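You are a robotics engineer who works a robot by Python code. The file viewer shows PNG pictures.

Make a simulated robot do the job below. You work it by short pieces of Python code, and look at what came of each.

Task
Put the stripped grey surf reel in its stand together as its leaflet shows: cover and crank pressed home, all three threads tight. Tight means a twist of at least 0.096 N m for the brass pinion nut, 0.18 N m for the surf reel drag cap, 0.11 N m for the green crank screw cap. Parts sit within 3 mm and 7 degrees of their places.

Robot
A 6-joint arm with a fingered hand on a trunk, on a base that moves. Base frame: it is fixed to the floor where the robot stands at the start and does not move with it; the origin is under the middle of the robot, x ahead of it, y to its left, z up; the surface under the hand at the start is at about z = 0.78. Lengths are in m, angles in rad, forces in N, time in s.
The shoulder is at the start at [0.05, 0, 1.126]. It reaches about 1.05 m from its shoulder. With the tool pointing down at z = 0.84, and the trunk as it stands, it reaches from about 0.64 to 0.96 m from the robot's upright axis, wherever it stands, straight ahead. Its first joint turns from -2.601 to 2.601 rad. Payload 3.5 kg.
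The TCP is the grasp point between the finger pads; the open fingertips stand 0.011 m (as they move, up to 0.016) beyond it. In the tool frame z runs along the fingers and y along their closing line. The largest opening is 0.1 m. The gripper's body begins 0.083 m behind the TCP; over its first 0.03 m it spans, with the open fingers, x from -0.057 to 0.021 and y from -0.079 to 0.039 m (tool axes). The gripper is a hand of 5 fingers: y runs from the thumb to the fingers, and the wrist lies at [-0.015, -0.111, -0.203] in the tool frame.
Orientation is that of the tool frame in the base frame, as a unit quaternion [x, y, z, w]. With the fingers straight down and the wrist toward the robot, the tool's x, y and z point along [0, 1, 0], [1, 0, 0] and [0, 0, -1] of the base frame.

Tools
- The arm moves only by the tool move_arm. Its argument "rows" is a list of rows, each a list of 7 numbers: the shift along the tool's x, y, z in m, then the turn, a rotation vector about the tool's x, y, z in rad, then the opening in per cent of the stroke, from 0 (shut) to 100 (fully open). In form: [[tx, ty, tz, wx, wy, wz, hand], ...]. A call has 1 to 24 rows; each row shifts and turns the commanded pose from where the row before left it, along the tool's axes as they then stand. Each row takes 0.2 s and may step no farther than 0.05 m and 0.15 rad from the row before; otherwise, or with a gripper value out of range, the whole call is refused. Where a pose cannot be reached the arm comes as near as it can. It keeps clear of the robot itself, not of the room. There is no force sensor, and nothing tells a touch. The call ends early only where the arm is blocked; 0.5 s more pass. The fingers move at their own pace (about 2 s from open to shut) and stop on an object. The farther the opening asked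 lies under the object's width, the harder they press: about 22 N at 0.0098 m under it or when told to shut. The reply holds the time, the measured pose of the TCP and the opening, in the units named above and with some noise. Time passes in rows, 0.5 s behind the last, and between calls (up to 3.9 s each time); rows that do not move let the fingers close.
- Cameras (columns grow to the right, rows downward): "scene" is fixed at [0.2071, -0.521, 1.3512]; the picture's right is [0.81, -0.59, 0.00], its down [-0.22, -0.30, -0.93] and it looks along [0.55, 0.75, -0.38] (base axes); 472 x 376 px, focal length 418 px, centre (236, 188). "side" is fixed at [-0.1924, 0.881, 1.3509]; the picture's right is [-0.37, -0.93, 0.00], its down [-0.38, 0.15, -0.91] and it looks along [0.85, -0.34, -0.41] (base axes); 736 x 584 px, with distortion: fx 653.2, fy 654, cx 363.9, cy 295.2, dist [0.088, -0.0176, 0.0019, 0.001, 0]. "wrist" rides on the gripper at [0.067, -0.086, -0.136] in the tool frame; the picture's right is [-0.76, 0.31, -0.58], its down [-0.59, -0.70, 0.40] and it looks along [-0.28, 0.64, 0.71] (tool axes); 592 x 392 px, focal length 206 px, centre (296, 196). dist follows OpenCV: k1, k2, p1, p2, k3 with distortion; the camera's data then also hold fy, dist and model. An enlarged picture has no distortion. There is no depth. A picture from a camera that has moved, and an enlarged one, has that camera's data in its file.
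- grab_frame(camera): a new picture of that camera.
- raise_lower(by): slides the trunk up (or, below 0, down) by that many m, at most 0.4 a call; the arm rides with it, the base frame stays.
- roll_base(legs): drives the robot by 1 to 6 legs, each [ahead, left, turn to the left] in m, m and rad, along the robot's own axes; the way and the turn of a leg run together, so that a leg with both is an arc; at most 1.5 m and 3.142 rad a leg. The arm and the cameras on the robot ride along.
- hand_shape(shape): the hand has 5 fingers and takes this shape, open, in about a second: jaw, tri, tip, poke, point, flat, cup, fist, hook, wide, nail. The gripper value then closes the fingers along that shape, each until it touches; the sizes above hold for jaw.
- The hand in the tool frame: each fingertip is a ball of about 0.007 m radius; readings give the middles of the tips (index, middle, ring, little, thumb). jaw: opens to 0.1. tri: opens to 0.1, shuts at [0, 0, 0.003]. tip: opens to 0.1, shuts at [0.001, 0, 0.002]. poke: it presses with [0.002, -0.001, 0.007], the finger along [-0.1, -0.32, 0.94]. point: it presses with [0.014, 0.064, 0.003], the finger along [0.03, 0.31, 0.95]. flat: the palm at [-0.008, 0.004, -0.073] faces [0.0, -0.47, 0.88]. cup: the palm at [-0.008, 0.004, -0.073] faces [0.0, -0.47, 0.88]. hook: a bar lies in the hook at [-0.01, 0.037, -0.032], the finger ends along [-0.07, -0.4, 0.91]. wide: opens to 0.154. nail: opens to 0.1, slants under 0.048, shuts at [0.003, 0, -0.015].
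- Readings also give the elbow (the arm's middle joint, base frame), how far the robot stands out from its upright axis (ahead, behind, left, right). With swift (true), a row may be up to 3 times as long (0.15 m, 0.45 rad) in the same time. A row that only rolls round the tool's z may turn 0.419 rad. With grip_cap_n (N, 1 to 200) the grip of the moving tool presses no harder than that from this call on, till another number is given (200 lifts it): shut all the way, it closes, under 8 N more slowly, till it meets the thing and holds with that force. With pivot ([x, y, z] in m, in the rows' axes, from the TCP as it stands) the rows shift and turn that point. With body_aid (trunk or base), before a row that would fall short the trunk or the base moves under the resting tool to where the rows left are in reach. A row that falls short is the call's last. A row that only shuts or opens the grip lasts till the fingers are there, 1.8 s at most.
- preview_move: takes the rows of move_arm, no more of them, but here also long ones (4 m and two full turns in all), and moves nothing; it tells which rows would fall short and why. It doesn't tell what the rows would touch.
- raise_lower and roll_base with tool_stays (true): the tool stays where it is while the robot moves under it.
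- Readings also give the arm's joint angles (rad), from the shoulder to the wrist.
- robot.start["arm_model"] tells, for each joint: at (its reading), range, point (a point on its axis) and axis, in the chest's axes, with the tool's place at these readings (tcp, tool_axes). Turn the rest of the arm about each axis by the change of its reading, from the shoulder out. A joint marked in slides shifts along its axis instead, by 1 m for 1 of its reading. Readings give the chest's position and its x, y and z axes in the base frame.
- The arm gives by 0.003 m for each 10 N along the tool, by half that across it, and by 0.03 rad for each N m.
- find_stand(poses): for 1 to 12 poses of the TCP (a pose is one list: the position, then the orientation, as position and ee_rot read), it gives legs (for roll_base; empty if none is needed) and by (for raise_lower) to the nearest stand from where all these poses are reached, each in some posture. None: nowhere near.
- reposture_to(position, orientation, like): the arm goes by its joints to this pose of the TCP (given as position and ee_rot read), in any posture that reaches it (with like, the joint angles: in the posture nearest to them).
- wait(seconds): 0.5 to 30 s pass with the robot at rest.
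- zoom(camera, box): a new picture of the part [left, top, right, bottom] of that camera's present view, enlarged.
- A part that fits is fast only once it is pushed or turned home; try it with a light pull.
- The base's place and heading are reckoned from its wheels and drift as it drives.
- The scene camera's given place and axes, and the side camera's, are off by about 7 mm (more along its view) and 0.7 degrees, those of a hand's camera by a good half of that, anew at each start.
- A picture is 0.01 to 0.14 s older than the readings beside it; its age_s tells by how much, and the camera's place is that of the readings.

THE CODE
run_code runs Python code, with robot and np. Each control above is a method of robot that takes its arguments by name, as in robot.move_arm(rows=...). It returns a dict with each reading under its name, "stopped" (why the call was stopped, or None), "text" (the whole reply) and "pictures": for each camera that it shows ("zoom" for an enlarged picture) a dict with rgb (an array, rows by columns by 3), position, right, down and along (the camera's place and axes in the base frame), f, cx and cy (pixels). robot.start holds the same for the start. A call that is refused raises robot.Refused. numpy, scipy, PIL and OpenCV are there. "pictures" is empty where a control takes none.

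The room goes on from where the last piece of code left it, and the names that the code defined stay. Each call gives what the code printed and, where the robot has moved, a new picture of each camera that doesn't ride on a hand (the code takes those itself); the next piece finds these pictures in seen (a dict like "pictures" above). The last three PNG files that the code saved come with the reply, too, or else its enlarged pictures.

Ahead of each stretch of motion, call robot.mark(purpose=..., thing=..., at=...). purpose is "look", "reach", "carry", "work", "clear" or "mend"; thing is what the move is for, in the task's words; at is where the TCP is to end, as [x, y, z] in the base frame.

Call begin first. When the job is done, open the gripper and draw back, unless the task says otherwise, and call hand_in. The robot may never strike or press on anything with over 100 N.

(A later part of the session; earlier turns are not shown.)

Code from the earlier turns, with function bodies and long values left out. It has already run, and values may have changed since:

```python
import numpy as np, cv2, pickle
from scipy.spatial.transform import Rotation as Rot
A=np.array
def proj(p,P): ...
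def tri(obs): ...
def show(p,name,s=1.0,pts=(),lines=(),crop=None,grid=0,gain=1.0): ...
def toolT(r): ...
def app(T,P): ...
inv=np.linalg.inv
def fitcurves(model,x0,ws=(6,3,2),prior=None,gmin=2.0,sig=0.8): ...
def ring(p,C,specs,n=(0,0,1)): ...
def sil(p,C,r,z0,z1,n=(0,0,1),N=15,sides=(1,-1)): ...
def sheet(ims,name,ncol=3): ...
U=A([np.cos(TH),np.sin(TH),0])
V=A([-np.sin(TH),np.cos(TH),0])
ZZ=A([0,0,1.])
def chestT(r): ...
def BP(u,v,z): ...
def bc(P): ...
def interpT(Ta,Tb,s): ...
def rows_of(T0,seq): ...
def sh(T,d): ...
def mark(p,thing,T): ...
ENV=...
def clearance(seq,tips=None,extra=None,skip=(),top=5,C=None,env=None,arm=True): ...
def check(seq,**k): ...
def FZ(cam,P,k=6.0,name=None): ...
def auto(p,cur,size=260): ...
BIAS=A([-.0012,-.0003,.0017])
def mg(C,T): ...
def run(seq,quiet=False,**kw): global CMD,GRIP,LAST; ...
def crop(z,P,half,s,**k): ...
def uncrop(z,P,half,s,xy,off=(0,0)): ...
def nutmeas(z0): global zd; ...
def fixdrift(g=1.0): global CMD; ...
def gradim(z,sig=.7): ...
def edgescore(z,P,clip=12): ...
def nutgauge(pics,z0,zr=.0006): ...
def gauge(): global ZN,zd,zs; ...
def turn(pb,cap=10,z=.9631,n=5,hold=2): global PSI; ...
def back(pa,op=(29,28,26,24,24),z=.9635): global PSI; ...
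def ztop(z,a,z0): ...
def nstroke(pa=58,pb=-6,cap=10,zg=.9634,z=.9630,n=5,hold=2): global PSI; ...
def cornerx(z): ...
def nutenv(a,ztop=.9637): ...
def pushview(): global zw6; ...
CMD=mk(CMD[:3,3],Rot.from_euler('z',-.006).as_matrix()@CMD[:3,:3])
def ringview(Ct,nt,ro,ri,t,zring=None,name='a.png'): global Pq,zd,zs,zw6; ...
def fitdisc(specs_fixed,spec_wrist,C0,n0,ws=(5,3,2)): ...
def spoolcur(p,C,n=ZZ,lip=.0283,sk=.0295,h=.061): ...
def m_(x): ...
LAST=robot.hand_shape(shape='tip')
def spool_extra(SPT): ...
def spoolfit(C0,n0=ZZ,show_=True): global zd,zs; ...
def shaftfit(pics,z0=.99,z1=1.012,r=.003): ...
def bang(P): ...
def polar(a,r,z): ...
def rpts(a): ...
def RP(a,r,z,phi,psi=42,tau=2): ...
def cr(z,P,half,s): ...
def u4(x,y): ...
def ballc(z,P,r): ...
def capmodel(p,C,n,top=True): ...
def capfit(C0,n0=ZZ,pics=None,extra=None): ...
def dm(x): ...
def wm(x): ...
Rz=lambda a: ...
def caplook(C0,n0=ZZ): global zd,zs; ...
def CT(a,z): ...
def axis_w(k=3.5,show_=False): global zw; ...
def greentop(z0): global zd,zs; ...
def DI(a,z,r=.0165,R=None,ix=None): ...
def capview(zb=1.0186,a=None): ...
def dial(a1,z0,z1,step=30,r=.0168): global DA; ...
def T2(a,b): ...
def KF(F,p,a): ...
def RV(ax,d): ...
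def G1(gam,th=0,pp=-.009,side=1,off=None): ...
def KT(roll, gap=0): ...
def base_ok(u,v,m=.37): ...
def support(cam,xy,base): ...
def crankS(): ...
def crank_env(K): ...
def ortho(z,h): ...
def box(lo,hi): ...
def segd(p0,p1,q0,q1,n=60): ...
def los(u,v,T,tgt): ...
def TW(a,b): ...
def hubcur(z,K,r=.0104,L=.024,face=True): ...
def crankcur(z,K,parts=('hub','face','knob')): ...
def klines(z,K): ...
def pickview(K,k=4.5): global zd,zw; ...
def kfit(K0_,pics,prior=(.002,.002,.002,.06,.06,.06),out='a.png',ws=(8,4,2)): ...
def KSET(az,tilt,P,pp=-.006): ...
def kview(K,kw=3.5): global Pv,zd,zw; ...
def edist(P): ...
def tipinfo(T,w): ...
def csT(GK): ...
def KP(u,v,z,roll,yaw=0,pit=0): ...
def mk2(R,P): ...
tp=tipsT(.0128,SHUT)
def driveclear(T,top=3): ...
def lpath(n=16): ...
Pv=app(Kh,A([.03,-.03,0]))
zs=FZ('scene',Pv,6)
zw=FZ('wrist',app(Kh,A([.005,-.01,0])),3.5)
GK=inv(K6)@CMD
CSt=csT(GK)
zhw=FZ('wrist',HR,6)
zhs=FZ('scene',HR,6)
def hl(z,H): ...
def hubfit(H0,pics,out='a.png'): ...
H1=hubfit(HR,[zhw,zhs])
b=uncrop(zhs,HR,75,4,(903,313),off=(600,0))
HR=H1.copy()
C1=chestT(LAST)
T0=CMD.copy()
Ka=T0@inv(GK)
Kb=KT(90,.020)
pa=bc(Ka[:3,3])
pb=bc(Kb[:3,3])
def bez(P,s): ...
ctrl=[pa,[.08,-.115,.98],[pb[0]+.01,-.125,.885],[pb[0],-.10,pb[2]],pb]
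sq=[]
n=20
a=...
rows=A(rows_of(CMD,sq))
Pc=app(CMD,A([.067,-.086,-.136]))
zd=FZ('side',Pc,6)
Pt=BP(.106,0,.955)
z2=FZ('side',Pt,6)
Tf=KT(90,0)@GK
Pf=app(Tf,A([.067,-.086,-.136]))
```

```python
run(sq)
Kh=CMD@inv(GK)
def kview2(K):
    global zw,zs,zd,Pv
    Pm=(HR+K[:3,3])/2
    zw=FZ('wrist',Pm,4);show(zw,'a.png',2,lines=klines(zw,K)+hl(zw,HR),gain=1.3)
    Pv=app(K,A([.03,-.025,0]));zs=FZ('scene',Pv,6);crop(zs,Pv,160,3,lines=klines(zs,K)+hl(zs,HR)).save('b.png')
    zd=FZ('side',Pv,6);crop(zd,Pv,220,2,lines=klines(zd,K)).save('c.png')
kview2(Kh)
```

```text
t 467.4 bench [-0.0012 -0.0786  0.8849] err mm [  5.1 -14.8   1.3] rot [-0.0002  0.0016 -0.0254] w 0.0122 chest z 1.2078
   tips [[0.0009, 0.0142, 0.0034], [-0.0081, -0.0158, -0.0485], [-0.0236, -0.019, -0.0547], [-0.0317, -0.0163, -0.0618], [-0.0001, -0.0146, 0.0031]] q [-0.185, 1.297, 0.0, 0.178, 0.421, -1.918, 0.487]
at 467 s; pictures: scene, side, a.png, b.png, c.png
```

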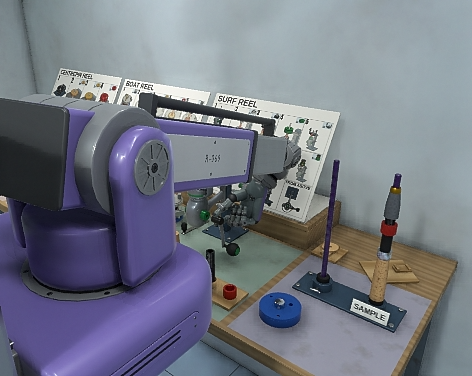

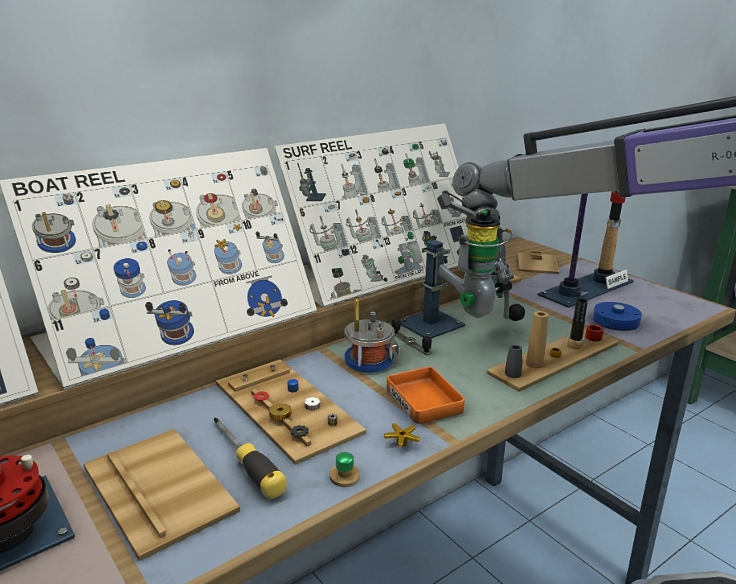

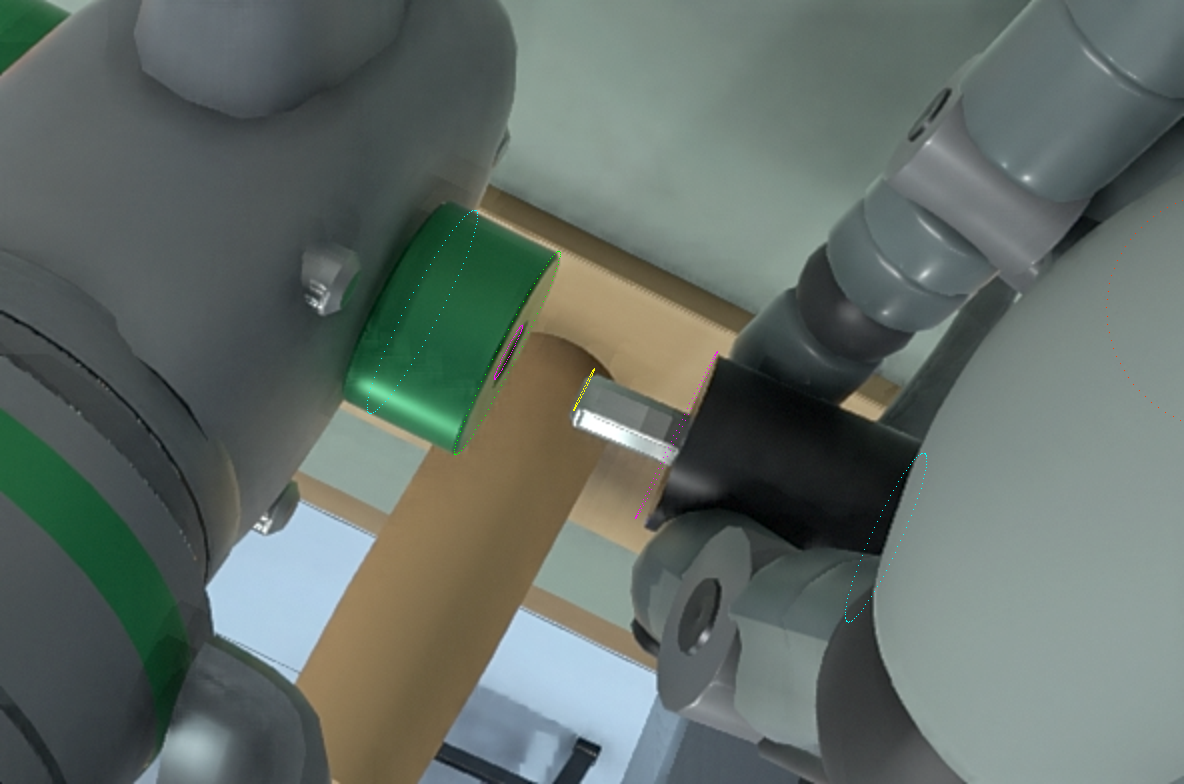

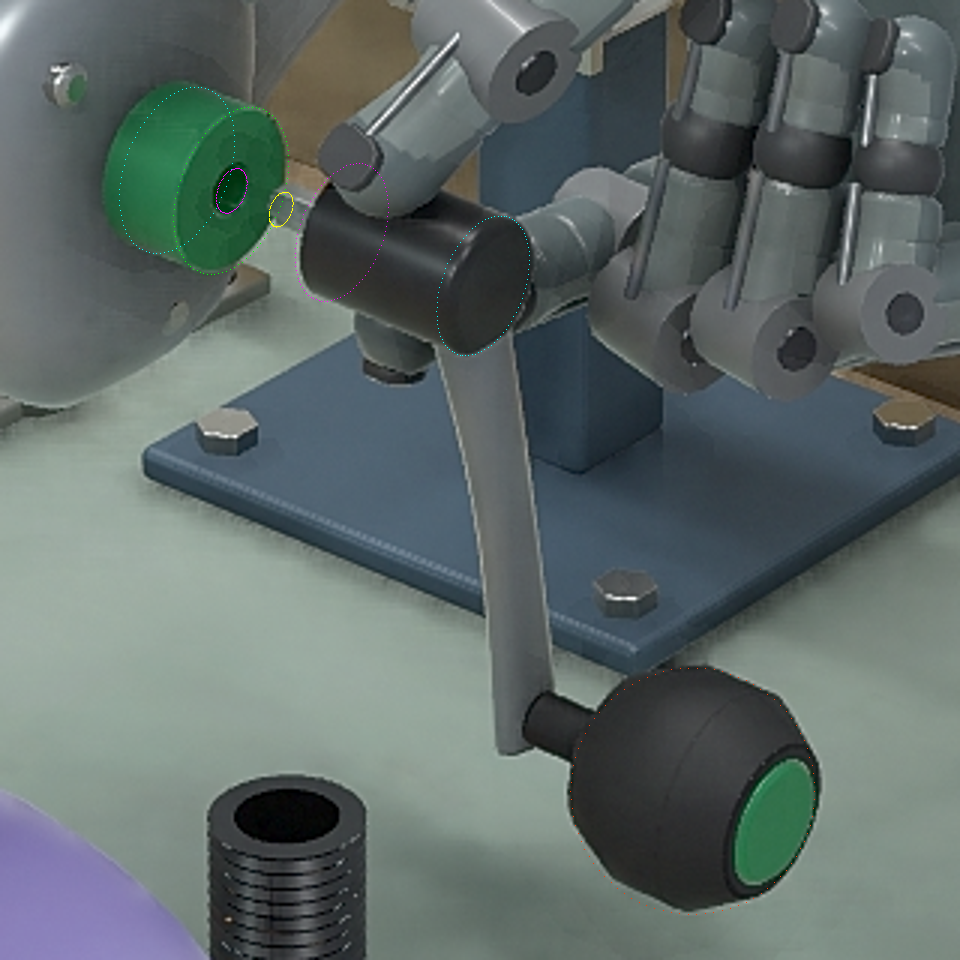

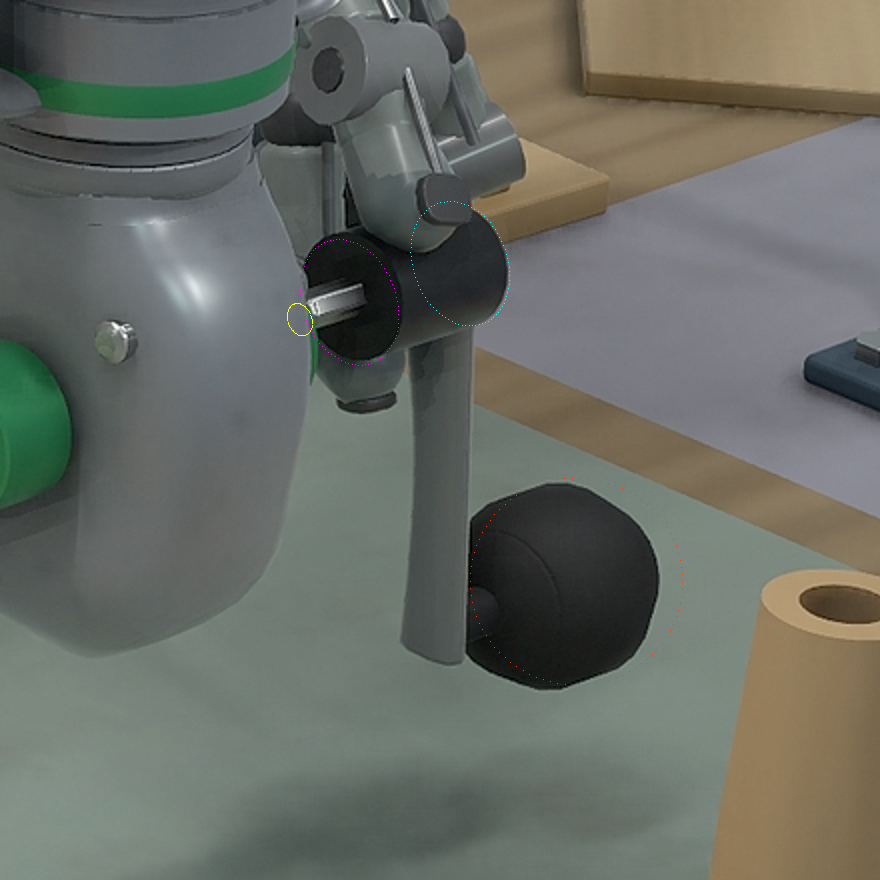

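```python
K7=kfit(Kh,[(zw,['hub','pin']),(zd,['face','knob']),(zs,['hubback','knob','stem'])],prior=(.002,.002,.002,.1,.1,.1),out='c.png',ws=(14,8,4,2))
def krep(K):
    d=inv(KT(90,0))@K;rv=np.degrees(Rot.from_matrix(d[:3,:3]).as_rotvec())
    print('face u,v,z mm',((bc(K[:3,3])-bc(HR))*1000).round(2),'pin tip',((bc(app(K,A([0,.0115,0])))-bc(HR))*1000).round(2),'rot about (down,V,U)',rv.round(2))
krep(K7)
show(zw,'a.png',2,lines=klines(zw,K7)+hl(zw,HR),gain=1.3)
crop(zs,Pv,160,3,lines=klines(zs,K7)+hl(zs,HR)).save('b.png')
```

```text
fit [-0.71 -0.66  0.13] [-0.42 -2.23  2.24] 0.2913113329943998
face u,v,z mm [  0.13 -20.66   0.71] pin tip [ 0.04 -9.17  1.16] rot about (down,V,U) [-0.42 -2.23  2.24]
at 467 s; pictures: c.png, a.png, b.png
```

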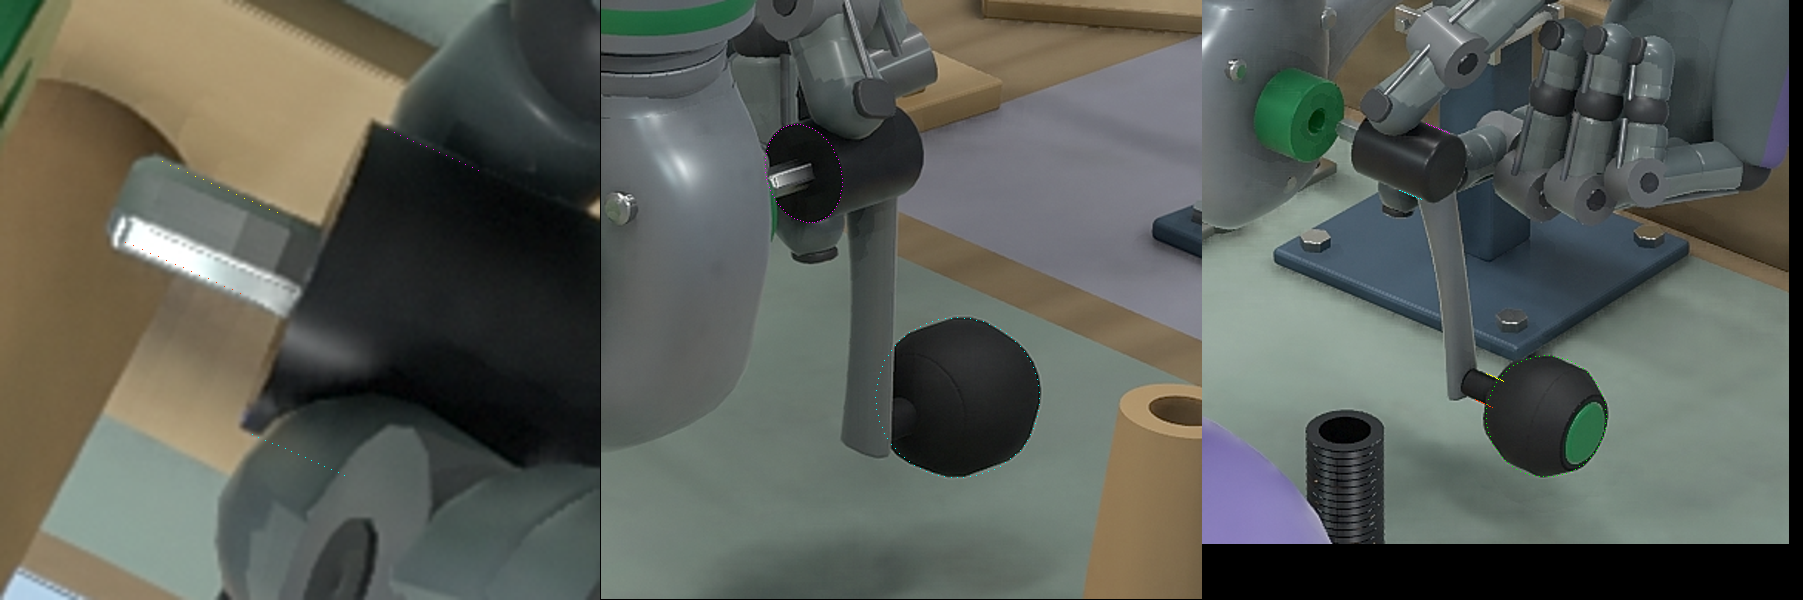

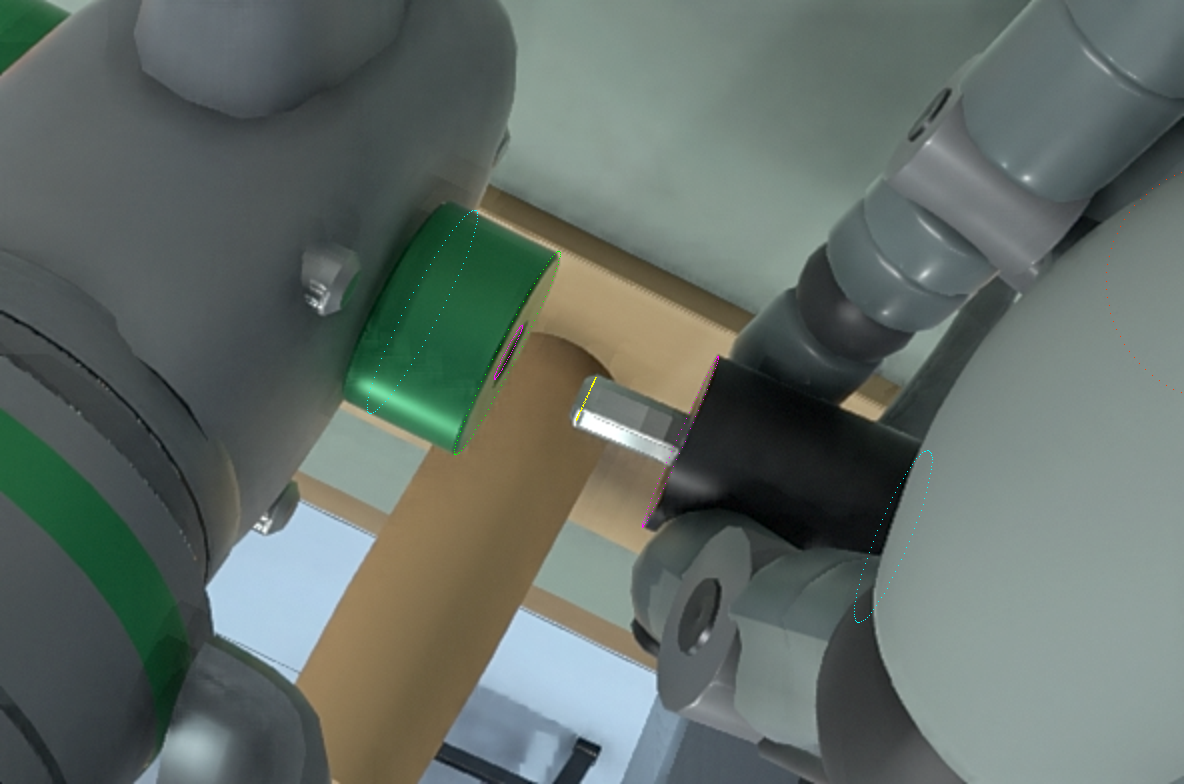

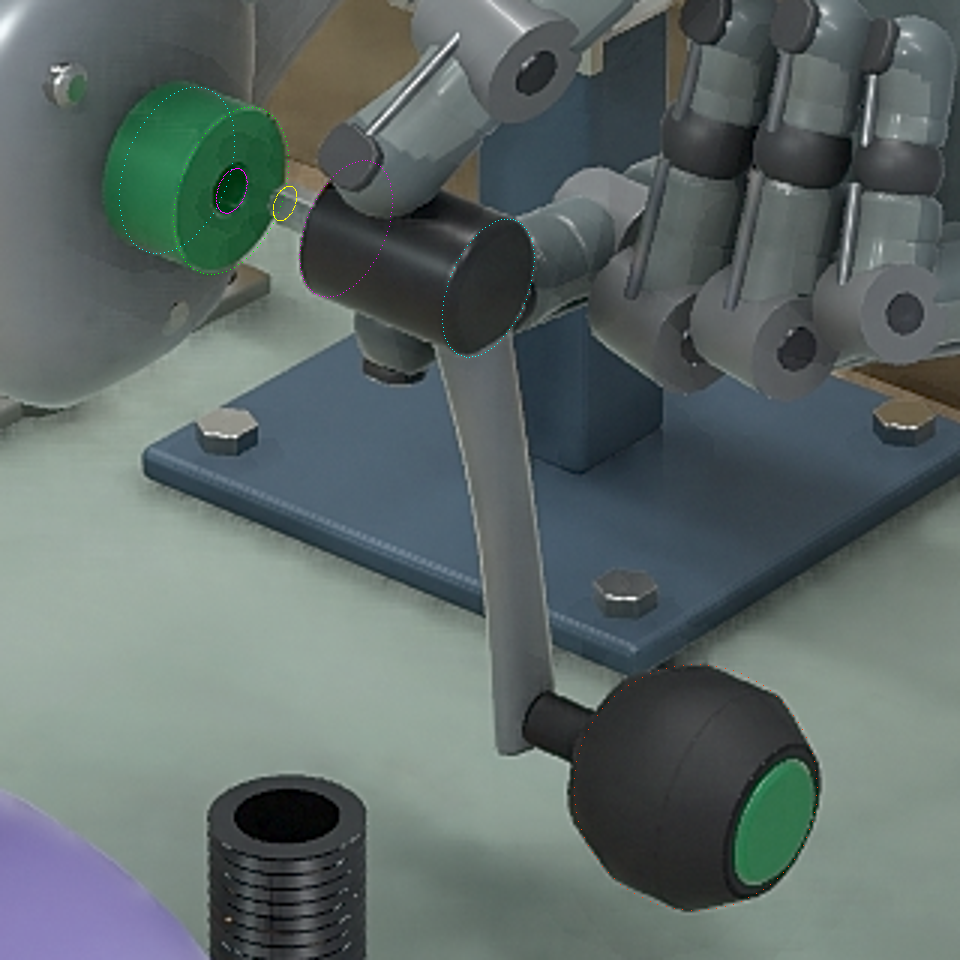

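```python
GK=inv(K7)@CMD;CSt=csT(GK)
Ta=CMD.copy()
sq=[(interpT(Ta,KT(90,.0165)@GK,s),0) for s in (.35,1)]+[(KT(90,g)@GK,0) for g in (.0138,.0118,.0098,.0078,.0062)]
print([round(float(mg(C1,T)),2) for T,g in sq])
run(sq)
Kh=CMD@inv(GK);kview2(Kh)
```

```text
[0.08, 0.06, 0.06, 0.07, 0.07, 0.07, 0.07]
t 469.1 bench [-0.0023 -0.0651  0.8841] err mm [  4.4 -16.    0.9] rot [ 0.0007  0.0038 -0.0253] w 0.0122 chest z 1.2078
   tips [[0.0009, 0.0142, 0.0034], [-0.0081, -0.0158, -0.0485], [-0.0236, -0.019, -0.0547], [-0.0317, -0.0163, -0.0618], [-0.0001, -0.0146, 0.0031]] q [-0.213, 1.295, 0.0, 0.188, 0.421, -1.941, 0.543]
at 469 s; pictures: scene, side, a.png, b.png, c.png
```

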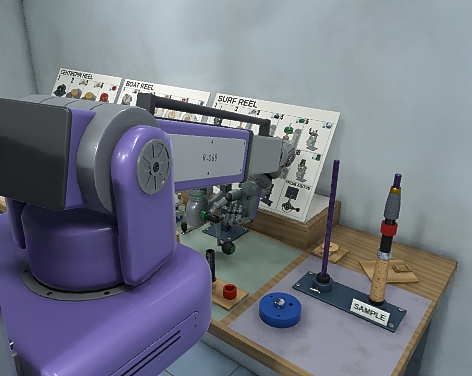

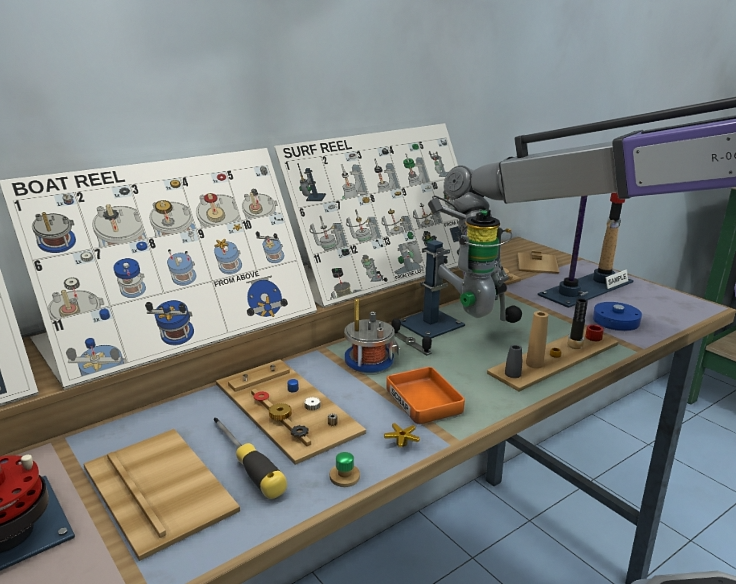

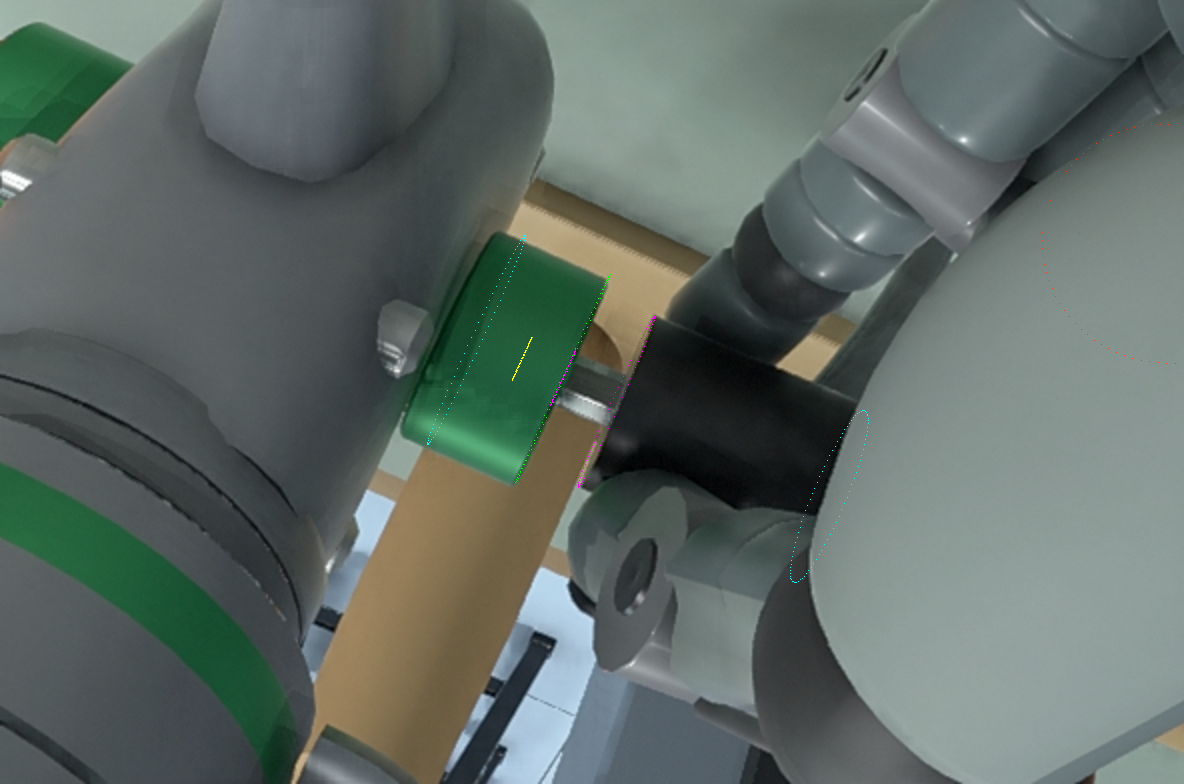

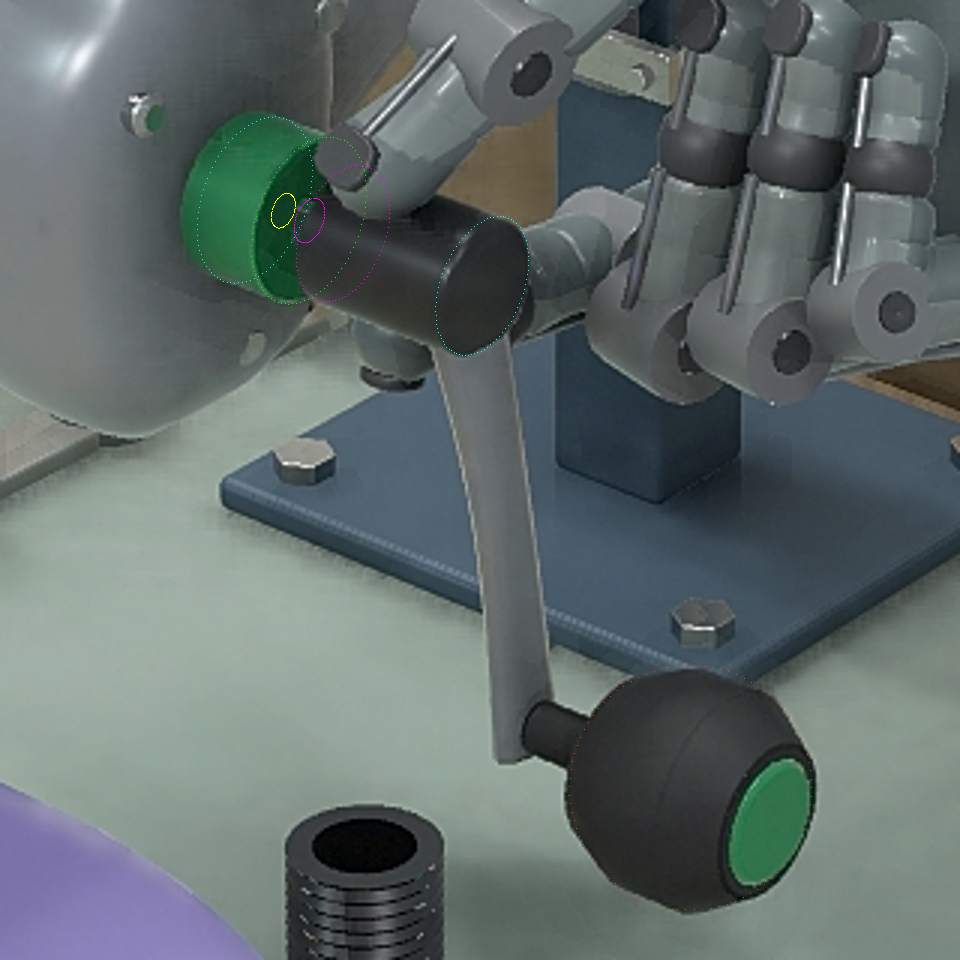

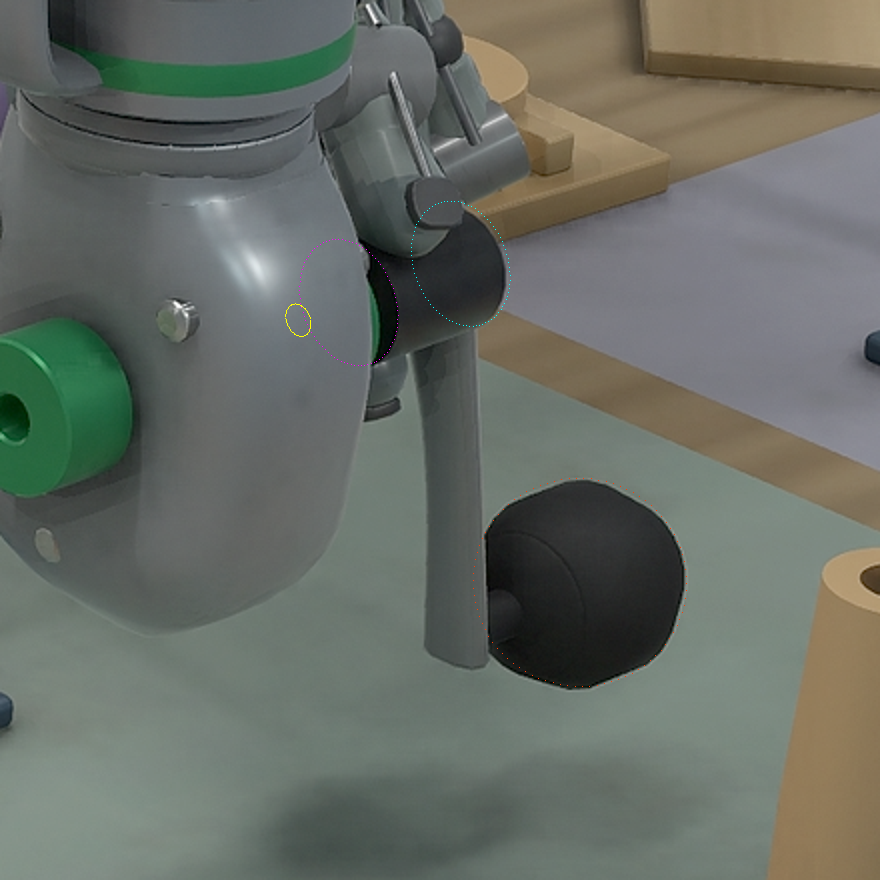

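```python
mark('work','crank',KT(90,-.002)@GK)
e0=A(LAST['position'])-CMD[:3,3]
def derr(): d=A(LAST['position'])-CMD[:3,3]-e0;print('give u,v,z mm',np.round([d@U*1e3,d@V*1e3,d[2]*1e3],2))
run([(KT(90,g)@GK,0) for g in (.0045,.0028,.0012,-.0002,-.0014,-.0022,-.0022)])
derr()
kview2(KT(90,0))
```

```text
t 470.6 bench [-0.0019 -0.058   0.886 ] err mm [  5.1 -17.1   2.8] rot [-0.0012  0.0059 -0.0254] w 0.0122 chest z 1.2078
   tips [[0.0009, 0.0142, 0.0034], [-0.0081, -0.0158, -0.0485], [-0.0236, -0.019, -0.0547], [-0.0317, -0.0163, -0.0618], [-0.0001, -0.0146, 0.0031]] q [-0.223, 1.297, 0.0, 0.19, 0.426, -1.939, 0.553]
give u,v,z mm [ 0.38 -1.23  1.9 ]
at 471 s; pictures: scene, side, a.png, b.png, c.png
```

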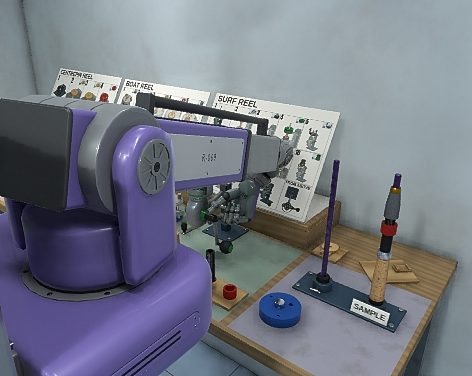

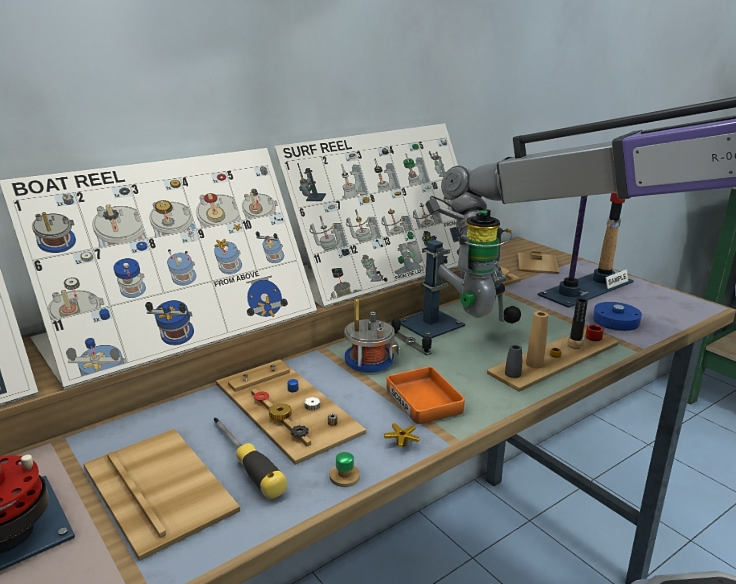

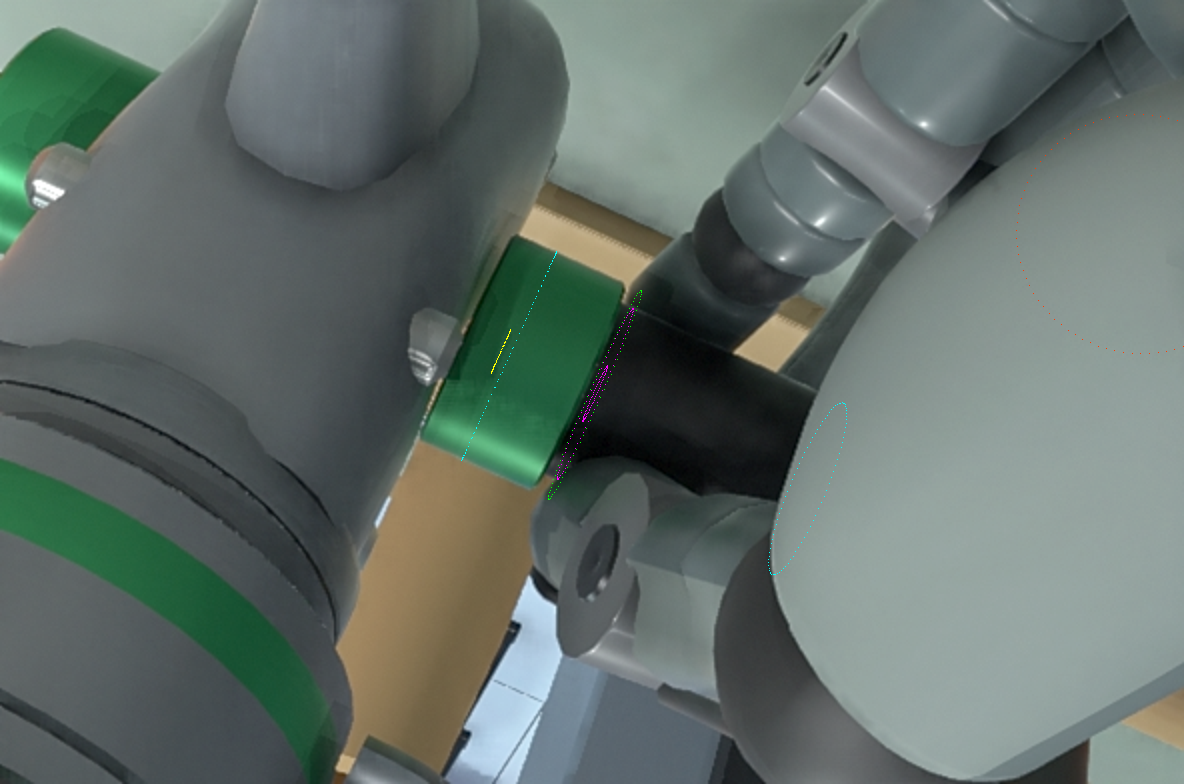

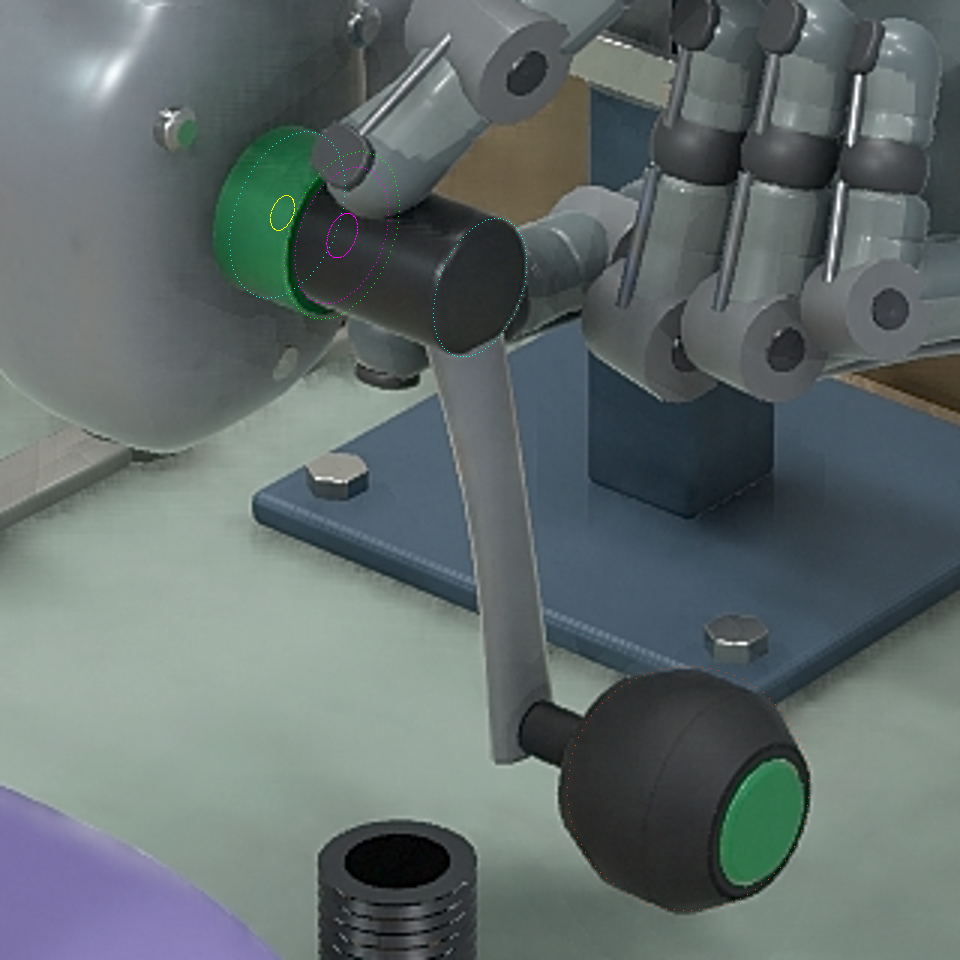

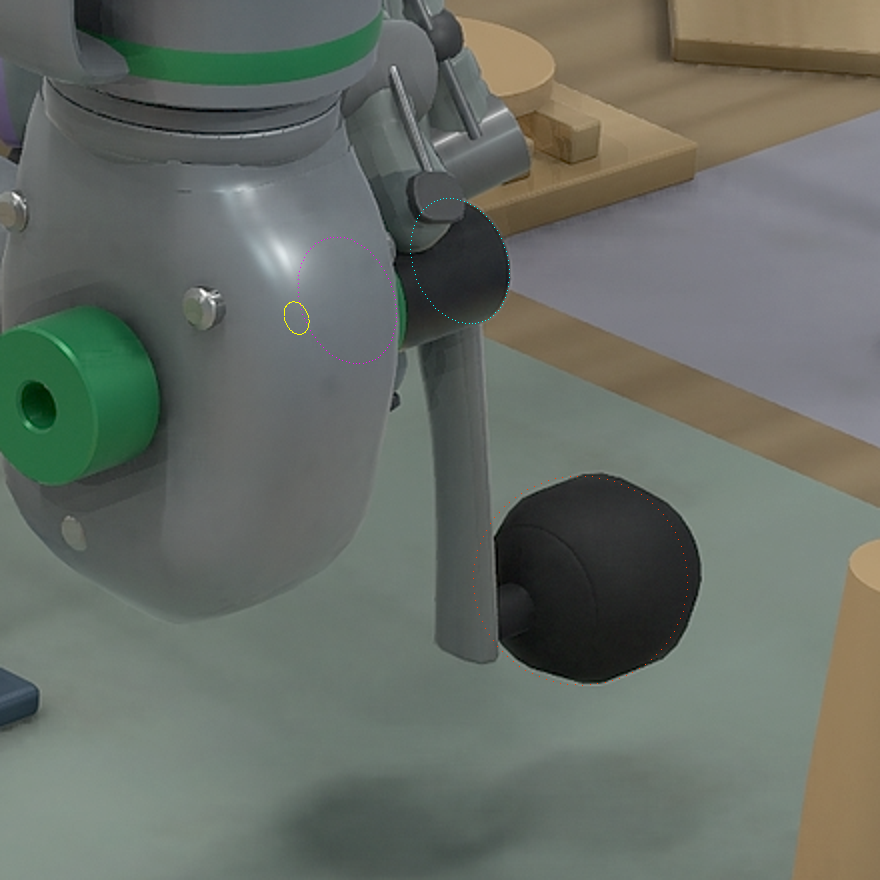

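```python
z=FZ('wrist',HR+.002*V,6);c=proj(z,HR+.002*V);show(z,'a.png',4,crop=[c[0]-130,c[1]-110,c[0]+130,c[1]+110],gain=1.8)
z2=FZ('scene',HR,6);crop(z2,HR-.008*V,70,6).save('b.png')
Kf=kfit(KT(90,0),[(zd,['knob']),(zs,['hubback','knob','stem'])],prior=(.001,.002,.001,.03,.1,.03),out='c.png',ws=(8,4,2));krep(Kf)
```

```text
fit [-0.06 -0.29 -0.26] [ 0.96  0.26 -0.62] 0.34041722612002157
face u,v,z mm [-0.26 -0.29  0.06] pin tip [-0.07 11.21 -0.06] rot about (down,V,U) [ 0.96  0.26 -0.62]
at 471 s; pictures: a.png, b.png, c.png
```

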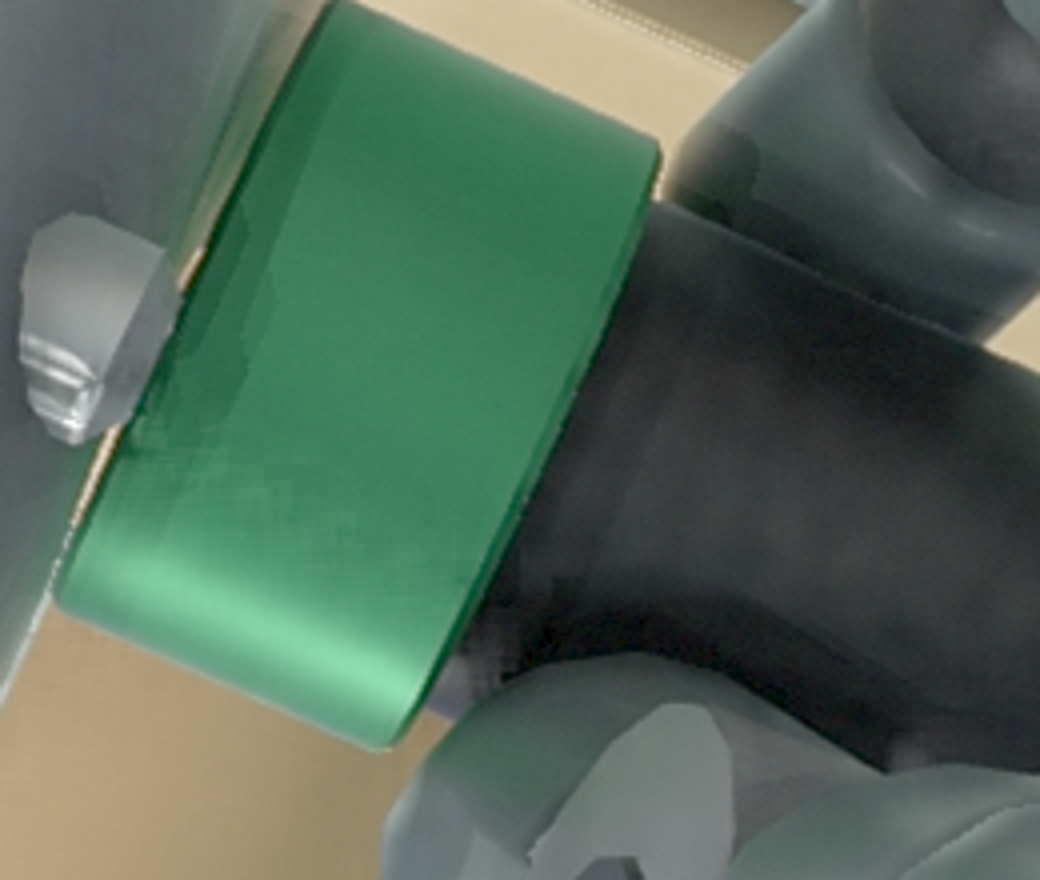

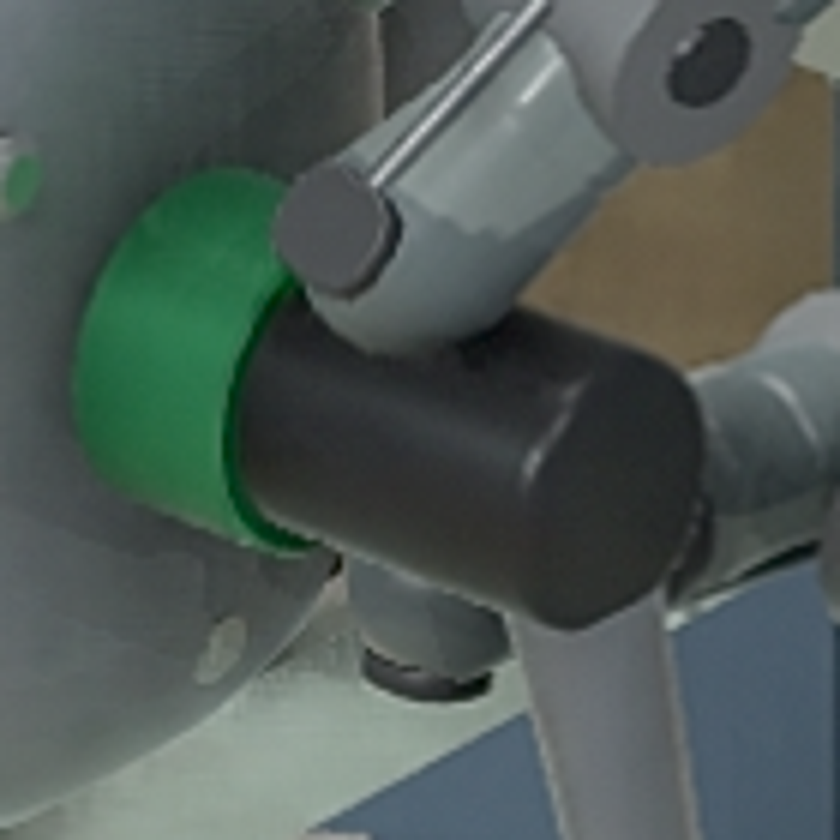

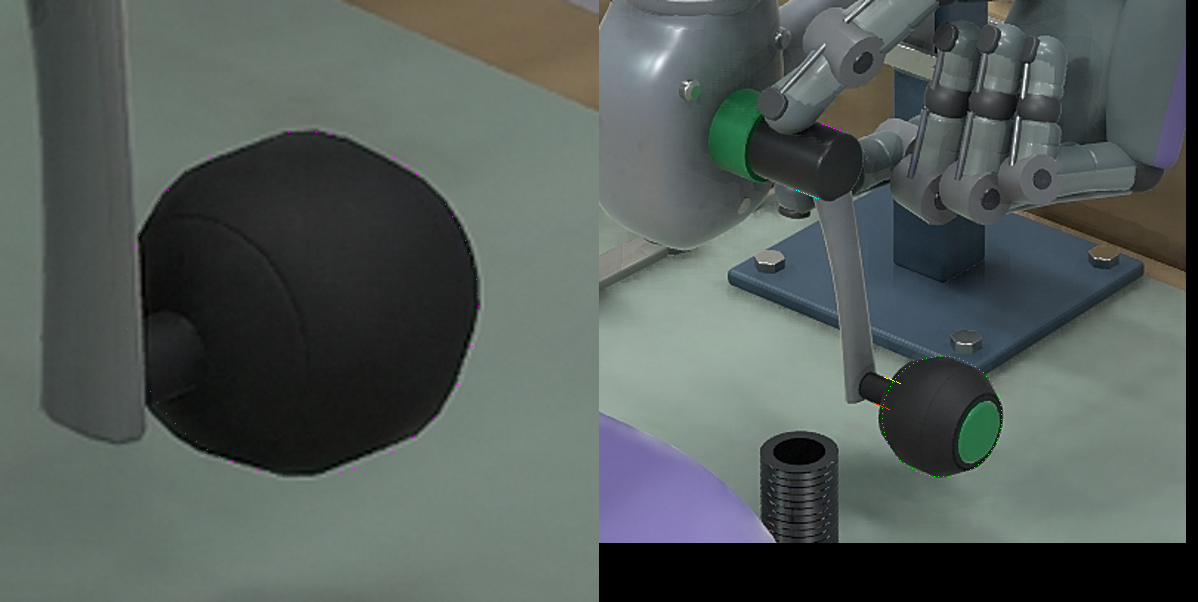

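```python
run([(KT(90,g)@GK,0) for g in (-.0032,-.0038,-.0038,-.002,-.0003,.0008,.0012,.0012)])
derr()
z=FZ('wrist',HR+.002*V,6);c=proj(z,HR+.002*V);show(z,'a.png',4,crop=[c[0]-130,c[1]-110,c[0]+130,c[1]+110],gain=1.8,lines=hl(z,HR))
z2=FZ('scene',HR,6);crop(z2,HR-.008*V,70,6).save('b.png')
Pv=app(KT(90,0),A([.03,-.025,0]));zs=FZ('scene',Pv,6);zd=FZ('side',Pv,6)
Kf2=kfit(Kf,[(zd,['knob']),(zs,['hubback','knob','stem'])],prior=(.001,.002,.001,.03,.1,.03),out='c.png',ws=(8,4,2));krep(Kf2)
```

```text
t 472.3 bench [-0.0007 -0.058   0.8848] err mm [  5.4 -13.5   1.6] rot [ 0.0005  0.0018 -0.0233] w 0.0115 chest z 1.2077
   tips [[0.0009, 0.0142, 0.0034], [-0.0081, -0.0158, -0.0485], [-0.0236, -0.019, -0.0547], [-0.0317, -0.0163, -0.0618], [-0.0001, -0.0146, 0.0031]] q [-0.222, 1.295, 0.0, 0.188, 0.426, -1.941, 0.552]
give u,v,z mm [1.61 2.13 0.7 ]
fit [-0.04 -0.01  0.03] [0.02 0.01 0.  ] 0.36480947835084043
face u,v,z mm [-0.23 -0.3   0.1 ] pin tip [-0.03 11.2  -0.03] rot about (down,V,U) [ 0.98  0.27 -0.62]
at 472 s; pictures: scene, side, a.png, b.png, c.png
```

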